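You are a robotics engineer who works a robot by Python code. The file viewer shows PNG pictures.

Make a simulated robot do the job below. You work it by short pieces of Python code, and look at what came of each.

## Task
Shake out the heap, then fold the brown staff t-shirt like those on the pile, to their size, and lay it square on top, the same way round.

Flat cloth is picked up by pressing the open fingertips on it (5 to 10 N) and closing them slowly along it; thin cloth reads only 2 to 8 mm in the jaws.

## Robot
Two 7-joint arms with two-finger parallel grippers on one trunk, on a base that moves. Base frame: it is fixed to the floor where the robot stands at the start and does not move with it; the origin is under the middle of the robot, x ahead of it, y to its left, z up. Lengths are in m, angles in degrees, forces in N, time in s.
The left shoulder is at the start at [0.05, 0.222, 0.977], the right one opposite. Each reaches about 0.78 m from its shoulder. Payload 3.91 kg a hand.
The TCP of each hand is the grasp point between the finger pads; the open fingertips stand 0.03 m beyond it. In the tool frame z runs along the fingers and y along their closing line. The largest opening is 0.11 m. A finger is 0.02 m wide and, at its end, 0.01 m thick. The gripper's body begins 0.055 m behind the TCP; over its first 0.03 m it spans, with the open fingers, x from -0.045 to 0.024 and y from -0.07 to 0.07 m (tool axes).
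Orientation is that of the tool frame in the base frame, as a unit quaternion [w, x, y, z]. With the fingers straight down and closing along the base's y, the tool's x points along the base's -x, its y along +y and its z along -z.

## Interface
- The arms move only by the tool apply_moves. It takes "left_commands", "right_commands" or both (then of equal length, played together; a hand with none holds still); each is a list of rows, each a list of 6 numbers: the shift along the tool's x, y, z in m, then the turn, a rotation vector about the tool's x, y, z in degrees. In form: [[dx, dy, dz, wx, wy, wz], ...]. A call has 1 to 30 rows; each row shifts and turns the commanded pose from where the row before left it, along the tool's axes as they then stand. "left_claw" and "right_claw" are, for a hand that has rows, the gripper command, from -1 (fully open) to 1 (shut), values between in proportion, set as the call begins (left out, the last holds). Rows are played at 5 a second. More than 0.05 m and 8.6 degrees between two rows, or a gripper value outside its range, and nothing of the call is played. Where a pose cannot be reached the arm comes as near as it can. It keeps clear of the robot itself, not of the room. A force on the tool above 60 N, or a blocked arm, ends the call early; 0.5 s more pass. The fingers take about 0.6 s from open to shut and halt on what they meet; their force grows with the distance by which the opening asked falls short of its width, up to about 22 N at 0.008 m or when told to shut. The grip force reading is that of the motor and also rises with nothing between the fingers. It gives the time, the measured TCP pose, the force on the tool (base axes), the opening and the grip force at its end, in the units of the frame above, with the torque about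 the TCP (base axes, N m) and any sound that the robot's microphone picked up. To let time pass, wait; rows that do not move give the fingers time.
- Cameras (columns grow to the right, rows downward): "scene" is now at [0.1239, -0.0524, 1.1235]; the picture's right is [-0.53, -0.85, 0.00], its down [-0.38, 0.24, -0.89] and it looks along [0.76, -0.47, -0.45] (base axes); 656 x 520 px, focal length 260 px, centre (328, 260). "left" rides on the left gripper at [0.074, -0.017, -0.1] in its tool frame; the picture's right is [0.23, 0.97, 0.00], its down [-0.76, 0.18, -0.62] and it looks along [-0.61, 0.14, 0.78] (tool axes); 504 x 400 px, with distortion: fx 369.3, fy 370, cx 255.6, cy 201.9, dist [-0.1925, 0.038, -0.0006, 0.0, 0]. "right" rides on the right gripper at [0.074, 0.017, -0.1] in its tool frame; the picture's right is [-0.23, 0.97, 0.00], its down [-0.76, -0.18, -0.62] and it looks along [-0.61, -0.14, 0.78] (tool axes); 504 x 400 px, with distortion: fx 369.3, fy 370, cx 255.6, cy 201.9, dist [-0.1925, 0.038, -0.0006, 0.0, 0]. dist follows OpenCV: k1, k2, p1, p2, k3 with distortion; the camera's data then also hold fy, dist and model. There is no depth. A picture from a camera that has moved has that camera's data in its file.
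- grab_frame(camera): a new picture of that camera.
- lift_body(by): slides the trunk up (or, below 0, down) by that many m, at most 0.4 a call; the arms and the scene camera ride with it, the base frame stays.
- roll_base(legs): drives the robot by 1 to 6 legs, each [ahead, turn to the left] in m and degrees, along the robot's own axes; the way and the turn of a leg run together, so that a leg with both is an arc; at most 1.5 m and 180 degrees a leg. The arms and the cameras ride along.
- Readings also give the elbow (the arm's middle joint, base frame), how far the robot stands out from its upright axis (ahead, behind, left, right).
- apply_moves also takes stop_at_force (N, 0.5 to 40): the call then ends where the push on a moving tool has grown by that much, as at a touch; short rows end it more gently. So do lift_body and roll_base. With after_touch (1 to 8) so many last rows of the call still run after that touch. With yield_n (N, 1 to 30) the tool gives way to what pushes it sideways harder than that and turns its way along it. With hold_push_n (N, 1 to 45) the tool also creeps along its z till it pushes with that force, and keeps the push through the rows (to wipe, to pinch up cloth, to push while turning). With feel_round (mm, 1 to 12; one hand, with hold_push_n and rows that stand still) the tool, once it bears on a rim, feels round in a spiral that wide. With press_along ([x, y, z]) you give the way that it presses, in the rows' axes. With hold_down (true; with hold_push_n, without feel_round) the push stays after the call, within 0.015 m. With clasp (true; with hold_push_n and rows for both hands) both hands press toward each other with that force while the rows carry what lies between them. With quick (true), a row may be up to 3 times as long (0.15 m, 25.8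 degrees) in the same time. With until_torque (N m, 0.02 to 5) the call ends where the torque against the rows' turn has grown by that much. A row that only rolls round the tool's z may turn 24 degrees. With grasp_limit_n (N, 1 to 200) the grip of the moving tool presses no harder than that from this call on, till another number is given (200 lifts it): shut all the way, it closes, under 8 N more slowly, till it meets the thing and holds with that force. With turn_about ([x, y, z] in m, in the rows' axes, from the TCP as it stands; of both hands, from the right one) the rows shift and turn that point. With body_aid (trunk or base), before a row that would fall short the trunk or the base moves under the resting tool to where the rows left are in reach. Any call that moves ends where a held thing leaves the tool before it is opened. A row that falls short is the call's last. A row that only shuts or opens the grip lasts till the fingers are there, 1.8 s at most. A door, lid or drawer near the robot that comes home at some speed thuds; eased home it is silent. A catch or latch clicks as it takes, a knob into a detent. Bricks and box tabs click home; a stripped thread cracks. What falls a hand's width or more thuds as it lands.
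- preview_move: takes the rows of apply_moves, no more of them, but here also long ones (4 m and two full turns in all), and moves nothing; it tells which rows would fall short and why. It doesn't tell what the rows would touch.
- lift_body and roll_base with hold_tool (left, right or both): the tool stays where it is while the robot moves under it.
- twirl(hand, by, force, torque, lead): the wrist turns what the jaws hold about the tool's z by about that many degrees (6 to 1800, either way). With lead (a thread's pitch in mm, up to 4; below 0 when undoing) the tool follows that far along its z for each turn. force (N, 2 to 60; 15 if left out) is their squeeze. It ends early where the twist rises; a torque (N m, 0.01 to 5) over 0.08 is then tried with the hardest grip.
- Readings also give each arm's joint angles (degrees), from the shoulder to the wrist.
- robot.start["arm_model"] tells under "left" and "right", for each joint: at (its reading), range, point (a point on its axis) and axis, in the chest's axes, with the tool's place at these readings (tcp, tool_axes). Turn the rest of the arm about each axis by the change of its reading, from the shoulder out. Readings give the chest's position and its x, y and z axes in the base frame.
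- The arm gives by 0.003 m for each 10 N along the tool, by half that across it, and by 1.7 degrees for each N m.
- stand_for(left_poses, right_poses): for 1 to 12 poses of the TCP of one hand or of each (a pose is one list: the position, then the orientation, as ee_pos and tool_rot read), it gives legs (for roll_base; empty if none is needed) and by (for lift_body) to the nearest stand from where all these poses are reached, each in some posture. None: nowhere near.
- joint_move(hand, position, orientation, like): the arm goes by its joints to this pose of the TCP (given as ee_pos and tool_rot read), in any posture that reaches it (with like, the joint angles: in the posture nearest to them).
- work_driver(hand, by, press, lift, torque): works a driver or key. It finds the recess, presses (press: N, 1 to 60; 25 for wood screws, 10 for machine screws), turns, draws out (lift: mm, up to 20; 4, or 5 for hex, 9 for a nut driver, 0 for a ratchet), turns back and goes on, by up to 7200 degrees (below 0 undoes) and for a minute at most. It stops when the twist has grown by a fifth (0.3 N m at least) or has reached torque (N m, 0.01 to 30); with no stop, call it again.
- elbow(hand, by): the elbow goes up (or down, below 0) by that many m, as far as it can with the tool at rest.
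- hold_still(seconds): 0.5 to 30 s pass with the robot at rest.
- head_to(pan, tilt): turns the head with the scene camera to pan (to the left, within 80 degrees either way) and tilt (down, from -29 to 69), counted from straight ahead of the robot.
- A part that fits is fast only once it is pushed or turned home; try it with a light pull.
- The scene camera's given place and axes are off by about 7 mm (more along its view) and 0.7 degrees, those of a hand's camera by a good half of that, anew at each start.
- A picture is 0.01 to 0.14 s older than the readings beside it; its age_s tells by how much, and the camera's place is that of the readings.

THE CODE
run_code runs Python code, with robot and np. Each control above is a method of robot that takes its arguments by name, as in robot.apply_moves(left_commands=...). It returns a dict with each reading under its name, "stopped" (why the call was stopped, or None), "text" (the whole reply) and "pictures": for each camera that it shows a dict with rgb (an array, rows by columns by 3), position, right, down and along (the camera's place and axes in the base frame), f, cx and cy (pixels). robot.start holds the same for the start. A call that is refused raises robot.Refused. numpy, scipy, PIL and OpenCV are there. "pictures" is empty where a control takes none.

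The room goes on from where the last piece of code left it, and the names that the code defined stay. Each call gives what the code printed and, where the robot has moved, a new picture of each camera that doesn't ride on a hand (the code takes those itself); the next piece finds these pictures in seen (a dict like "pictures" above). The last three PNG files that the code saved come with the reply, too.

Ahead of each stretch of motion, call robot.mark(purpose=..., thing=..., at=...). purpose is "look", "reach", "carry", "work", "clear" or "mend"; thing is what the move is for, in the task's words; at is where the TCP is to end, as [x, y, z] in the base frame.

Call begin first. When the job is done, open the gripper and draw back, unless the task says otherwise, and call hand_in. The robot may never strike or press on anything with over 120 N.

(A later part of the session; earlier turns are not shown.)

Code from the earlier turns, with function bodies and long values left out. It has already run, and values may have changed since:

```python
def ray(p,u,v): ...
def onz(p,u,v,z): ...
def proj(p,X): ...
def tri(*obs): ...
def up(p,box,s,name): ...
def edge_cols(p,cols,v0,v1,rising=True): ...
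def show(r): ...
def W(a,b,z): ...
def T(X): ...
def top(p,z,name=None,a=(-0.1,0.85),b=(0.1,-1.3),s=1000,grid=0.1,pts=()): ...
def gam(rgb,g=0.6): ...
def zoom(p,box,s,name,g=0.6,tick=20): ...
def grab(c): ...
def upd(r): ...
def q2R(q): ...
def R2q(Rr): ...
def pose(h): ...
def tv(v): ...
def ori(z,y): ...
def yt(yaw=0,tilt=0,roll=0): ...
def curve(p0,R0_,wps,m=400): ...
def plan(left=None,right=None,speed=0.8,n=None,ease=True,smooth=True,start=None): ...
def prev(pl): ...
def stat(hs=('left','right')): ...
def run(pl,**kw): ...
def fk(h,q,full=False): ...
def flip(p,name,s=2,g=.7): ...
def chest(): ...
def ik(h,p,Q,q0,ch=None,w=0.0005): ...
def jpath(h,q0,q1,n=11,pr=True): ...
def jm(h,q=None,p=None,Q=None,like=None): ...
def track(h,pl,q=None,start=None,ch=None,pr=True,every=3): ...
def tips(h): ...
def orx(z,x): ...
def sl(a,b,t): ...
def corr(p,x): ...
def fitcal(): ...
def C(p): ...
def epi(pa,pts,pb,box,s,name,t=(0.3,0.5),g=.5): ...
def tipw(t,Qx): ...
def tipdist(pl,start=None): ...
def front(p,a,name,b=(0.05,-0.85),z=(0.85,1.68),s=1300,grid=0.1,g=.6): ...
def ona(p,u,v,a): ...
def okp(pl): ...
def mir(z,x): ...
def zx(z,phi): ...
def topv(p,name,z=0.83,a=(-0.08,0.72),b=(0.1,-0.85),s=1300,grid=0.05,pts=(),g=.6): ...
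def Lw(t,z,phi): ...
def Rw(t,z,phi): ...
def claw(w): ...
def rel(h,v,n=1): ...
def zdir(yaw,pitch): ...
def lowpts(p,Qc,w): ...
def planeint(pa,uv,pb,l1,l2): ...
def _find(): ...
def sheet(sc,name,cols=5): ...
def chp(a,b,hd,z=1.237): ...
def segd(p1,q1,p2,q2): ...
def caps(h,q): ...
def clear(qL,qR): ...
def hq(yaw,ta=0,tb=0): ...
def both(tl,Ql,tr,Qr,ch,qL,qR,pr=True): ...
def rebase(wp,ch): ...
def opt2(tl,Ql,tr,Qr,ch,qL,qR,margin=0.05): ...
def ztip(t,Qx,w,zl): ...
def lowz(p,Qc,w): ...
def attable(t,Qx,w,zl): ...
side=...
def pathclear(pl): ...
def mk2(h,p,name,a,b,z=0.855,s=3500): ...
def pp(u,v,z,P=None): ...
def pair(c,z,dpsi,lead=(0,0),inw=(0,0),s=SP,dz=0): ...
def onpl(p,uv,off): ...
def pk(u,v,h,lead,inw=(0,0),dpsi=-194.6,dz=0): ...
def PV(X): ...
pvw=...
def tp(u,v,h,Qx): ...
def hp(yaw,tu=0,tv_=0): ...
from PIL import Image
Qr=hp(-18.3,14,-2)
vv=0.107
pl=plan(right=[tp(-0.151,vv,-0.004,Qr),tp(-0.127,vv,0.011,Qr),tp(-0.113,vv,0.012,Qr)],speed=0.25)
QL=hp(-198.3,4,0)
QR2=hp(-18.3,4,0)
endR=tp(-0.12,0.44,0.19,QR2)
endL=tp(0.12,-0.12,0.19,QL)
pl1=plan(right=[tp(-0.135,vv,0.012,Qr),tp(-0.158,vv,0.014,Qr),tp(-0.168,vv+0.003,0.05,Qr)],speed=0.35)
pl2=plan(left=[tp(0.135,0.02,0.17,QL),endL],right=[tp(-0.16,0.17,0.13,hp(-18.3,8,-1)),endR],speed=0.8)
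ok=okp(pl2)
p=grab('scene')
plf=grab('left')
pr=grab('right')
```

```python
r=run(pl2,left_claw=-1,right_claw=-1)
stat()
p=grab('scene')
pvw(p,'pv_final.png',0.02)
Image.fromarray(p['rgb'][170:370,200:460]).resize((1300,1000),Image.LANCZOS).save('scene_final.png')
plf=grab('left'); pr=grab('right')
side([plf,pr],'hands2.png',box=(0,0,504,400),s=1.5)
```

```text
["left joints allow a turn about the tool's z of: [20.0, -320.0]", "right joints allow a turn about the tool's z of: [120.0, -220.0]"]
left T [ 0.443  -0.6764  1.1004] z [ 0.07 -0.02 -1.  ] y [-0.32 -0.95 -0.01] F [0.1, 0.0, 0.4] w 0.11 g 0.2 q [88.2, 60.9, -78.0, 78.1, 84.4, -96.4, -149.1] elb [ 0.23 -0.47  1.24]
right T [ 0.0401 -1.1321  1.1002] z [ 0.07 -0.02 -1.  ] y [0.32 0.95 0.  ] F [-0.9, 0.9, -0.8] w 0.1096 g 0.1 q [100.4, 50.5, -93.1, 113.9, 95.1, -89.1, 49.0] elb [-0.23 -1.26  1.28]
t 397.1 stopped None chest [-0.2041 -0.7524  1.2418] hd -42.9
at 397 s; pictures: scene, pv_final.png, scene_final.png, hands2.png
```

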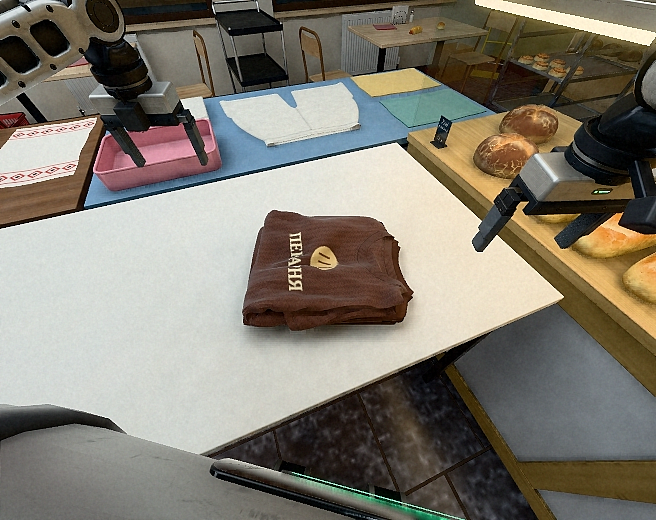

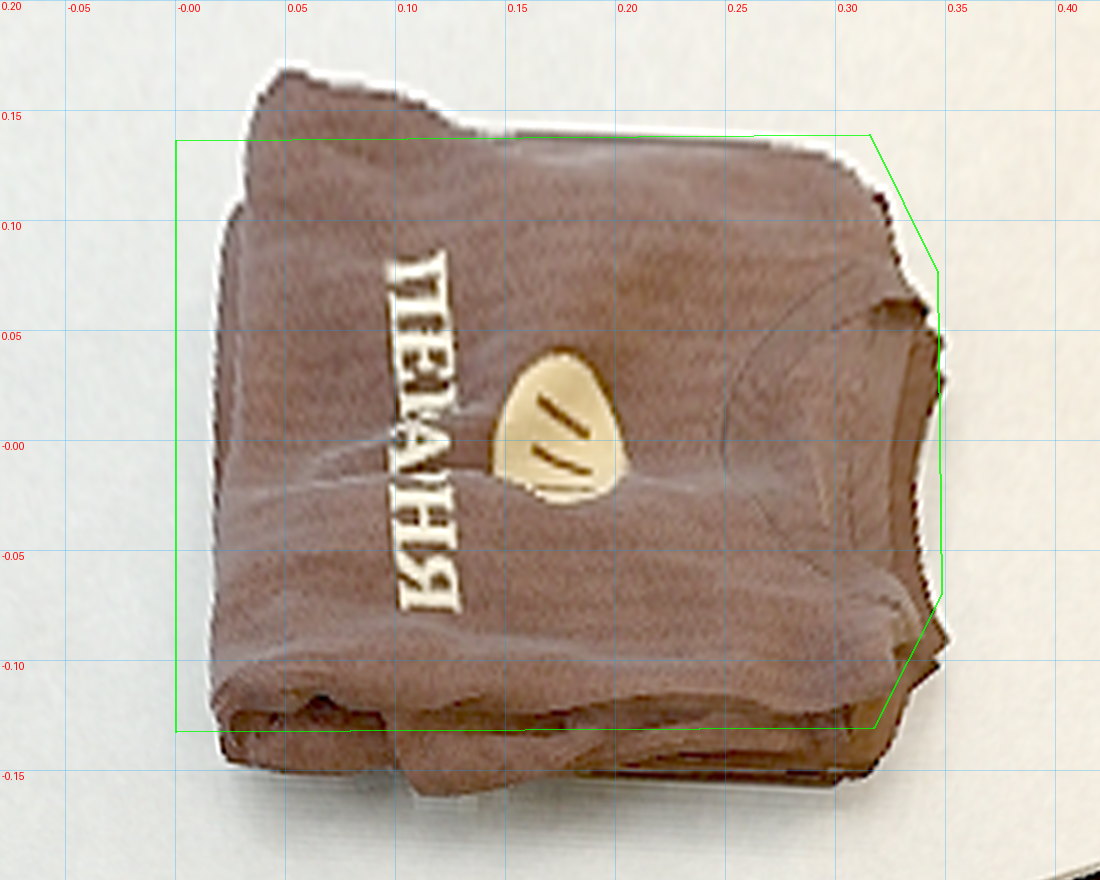

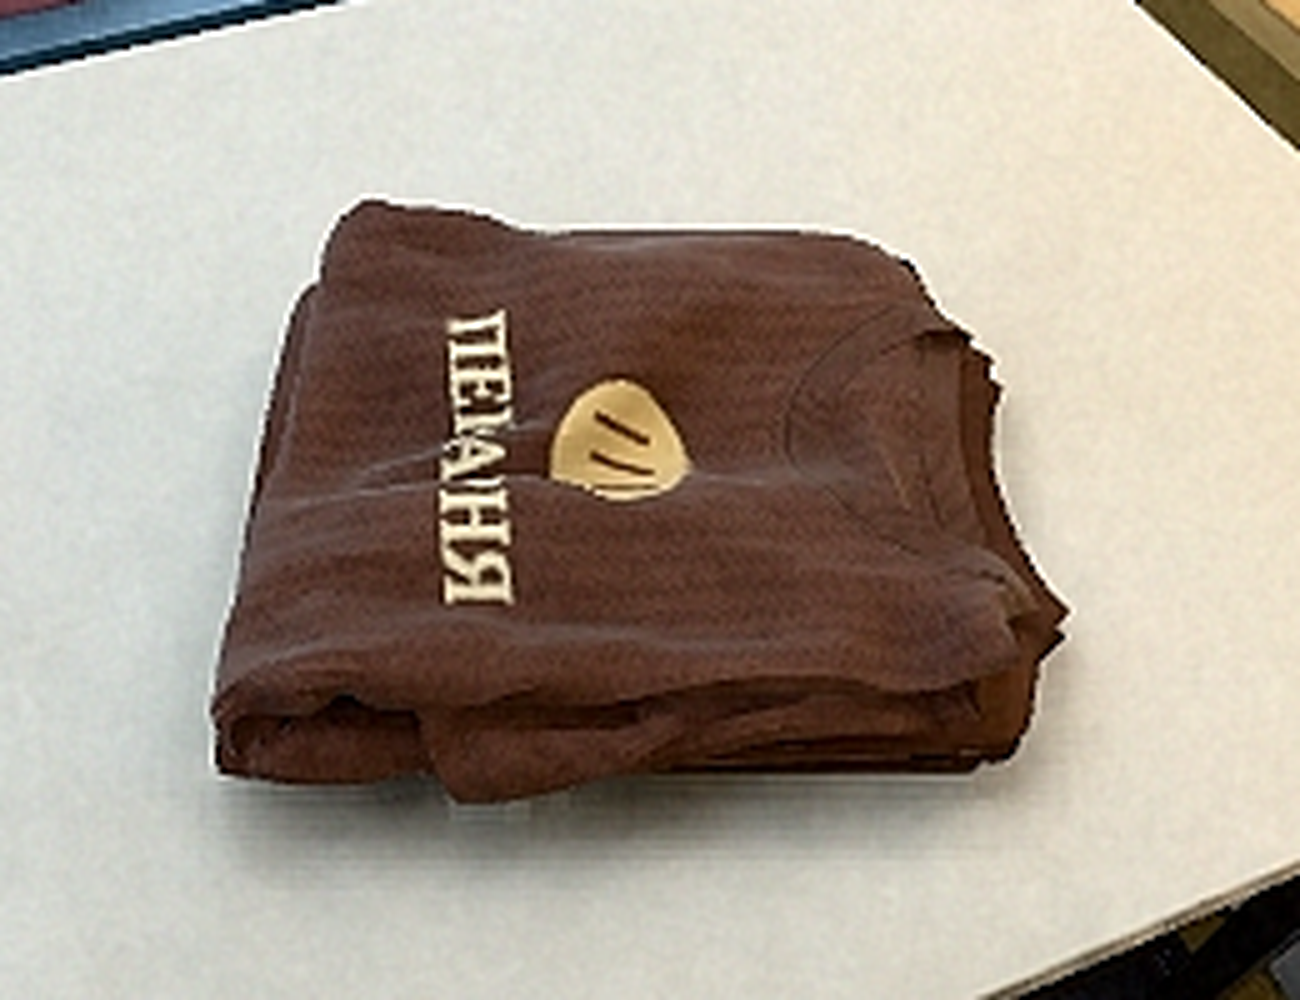

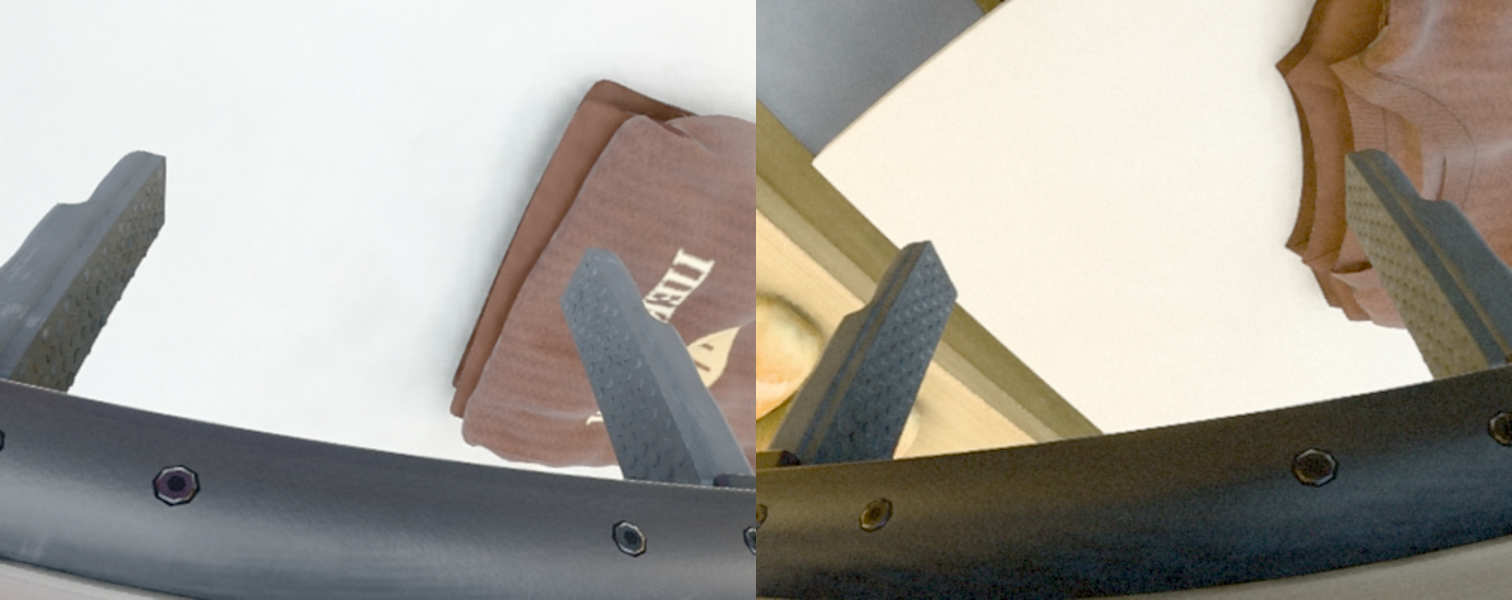

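```python
p0=p
robot.hold_still(seconds=3)
p=grab('scene')
a=p0['rgb'][195:345,230:425].astype(float); b=p['rgb'][195:345,230:425].astype(float)
import cv2
d=np.abs(cv2.GaussianBlur(a,(3,3),0)-cv2.GaussianBlur(b,(3,3),0)).mean(2)
print('mean diff',d.mean().round(2),'px>25:',int((d>25).sum()))
pvw(p,'pv_final2.png',0.005)
```

```text
mean diff 1.77 px>25: 0
at 400 s; pictures: scene, pv_final2.png
```

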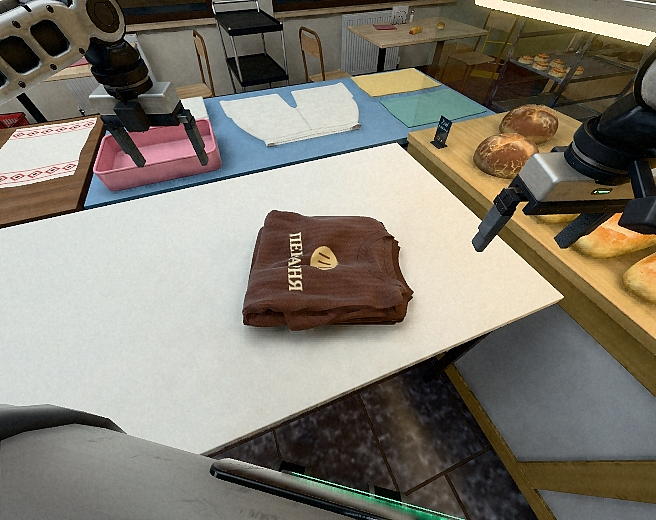

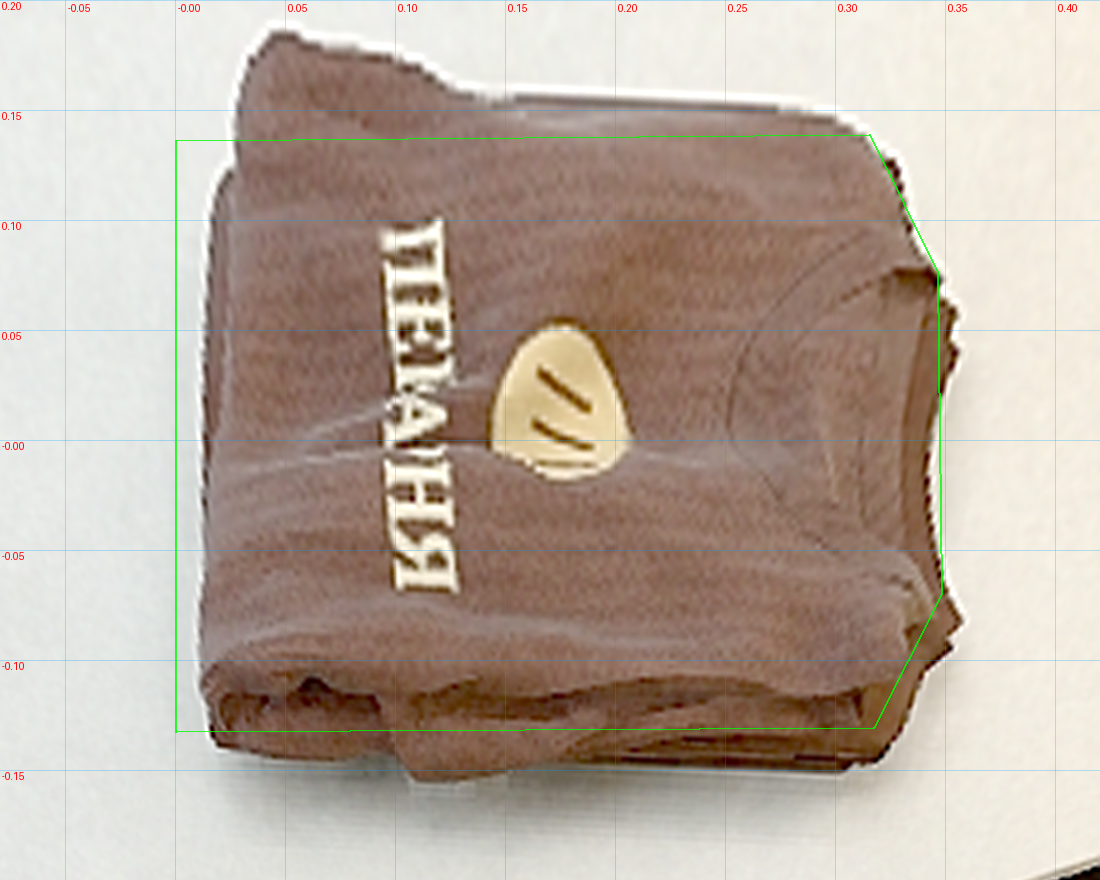

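Request:
hand_in()

```text
Handed in.
```

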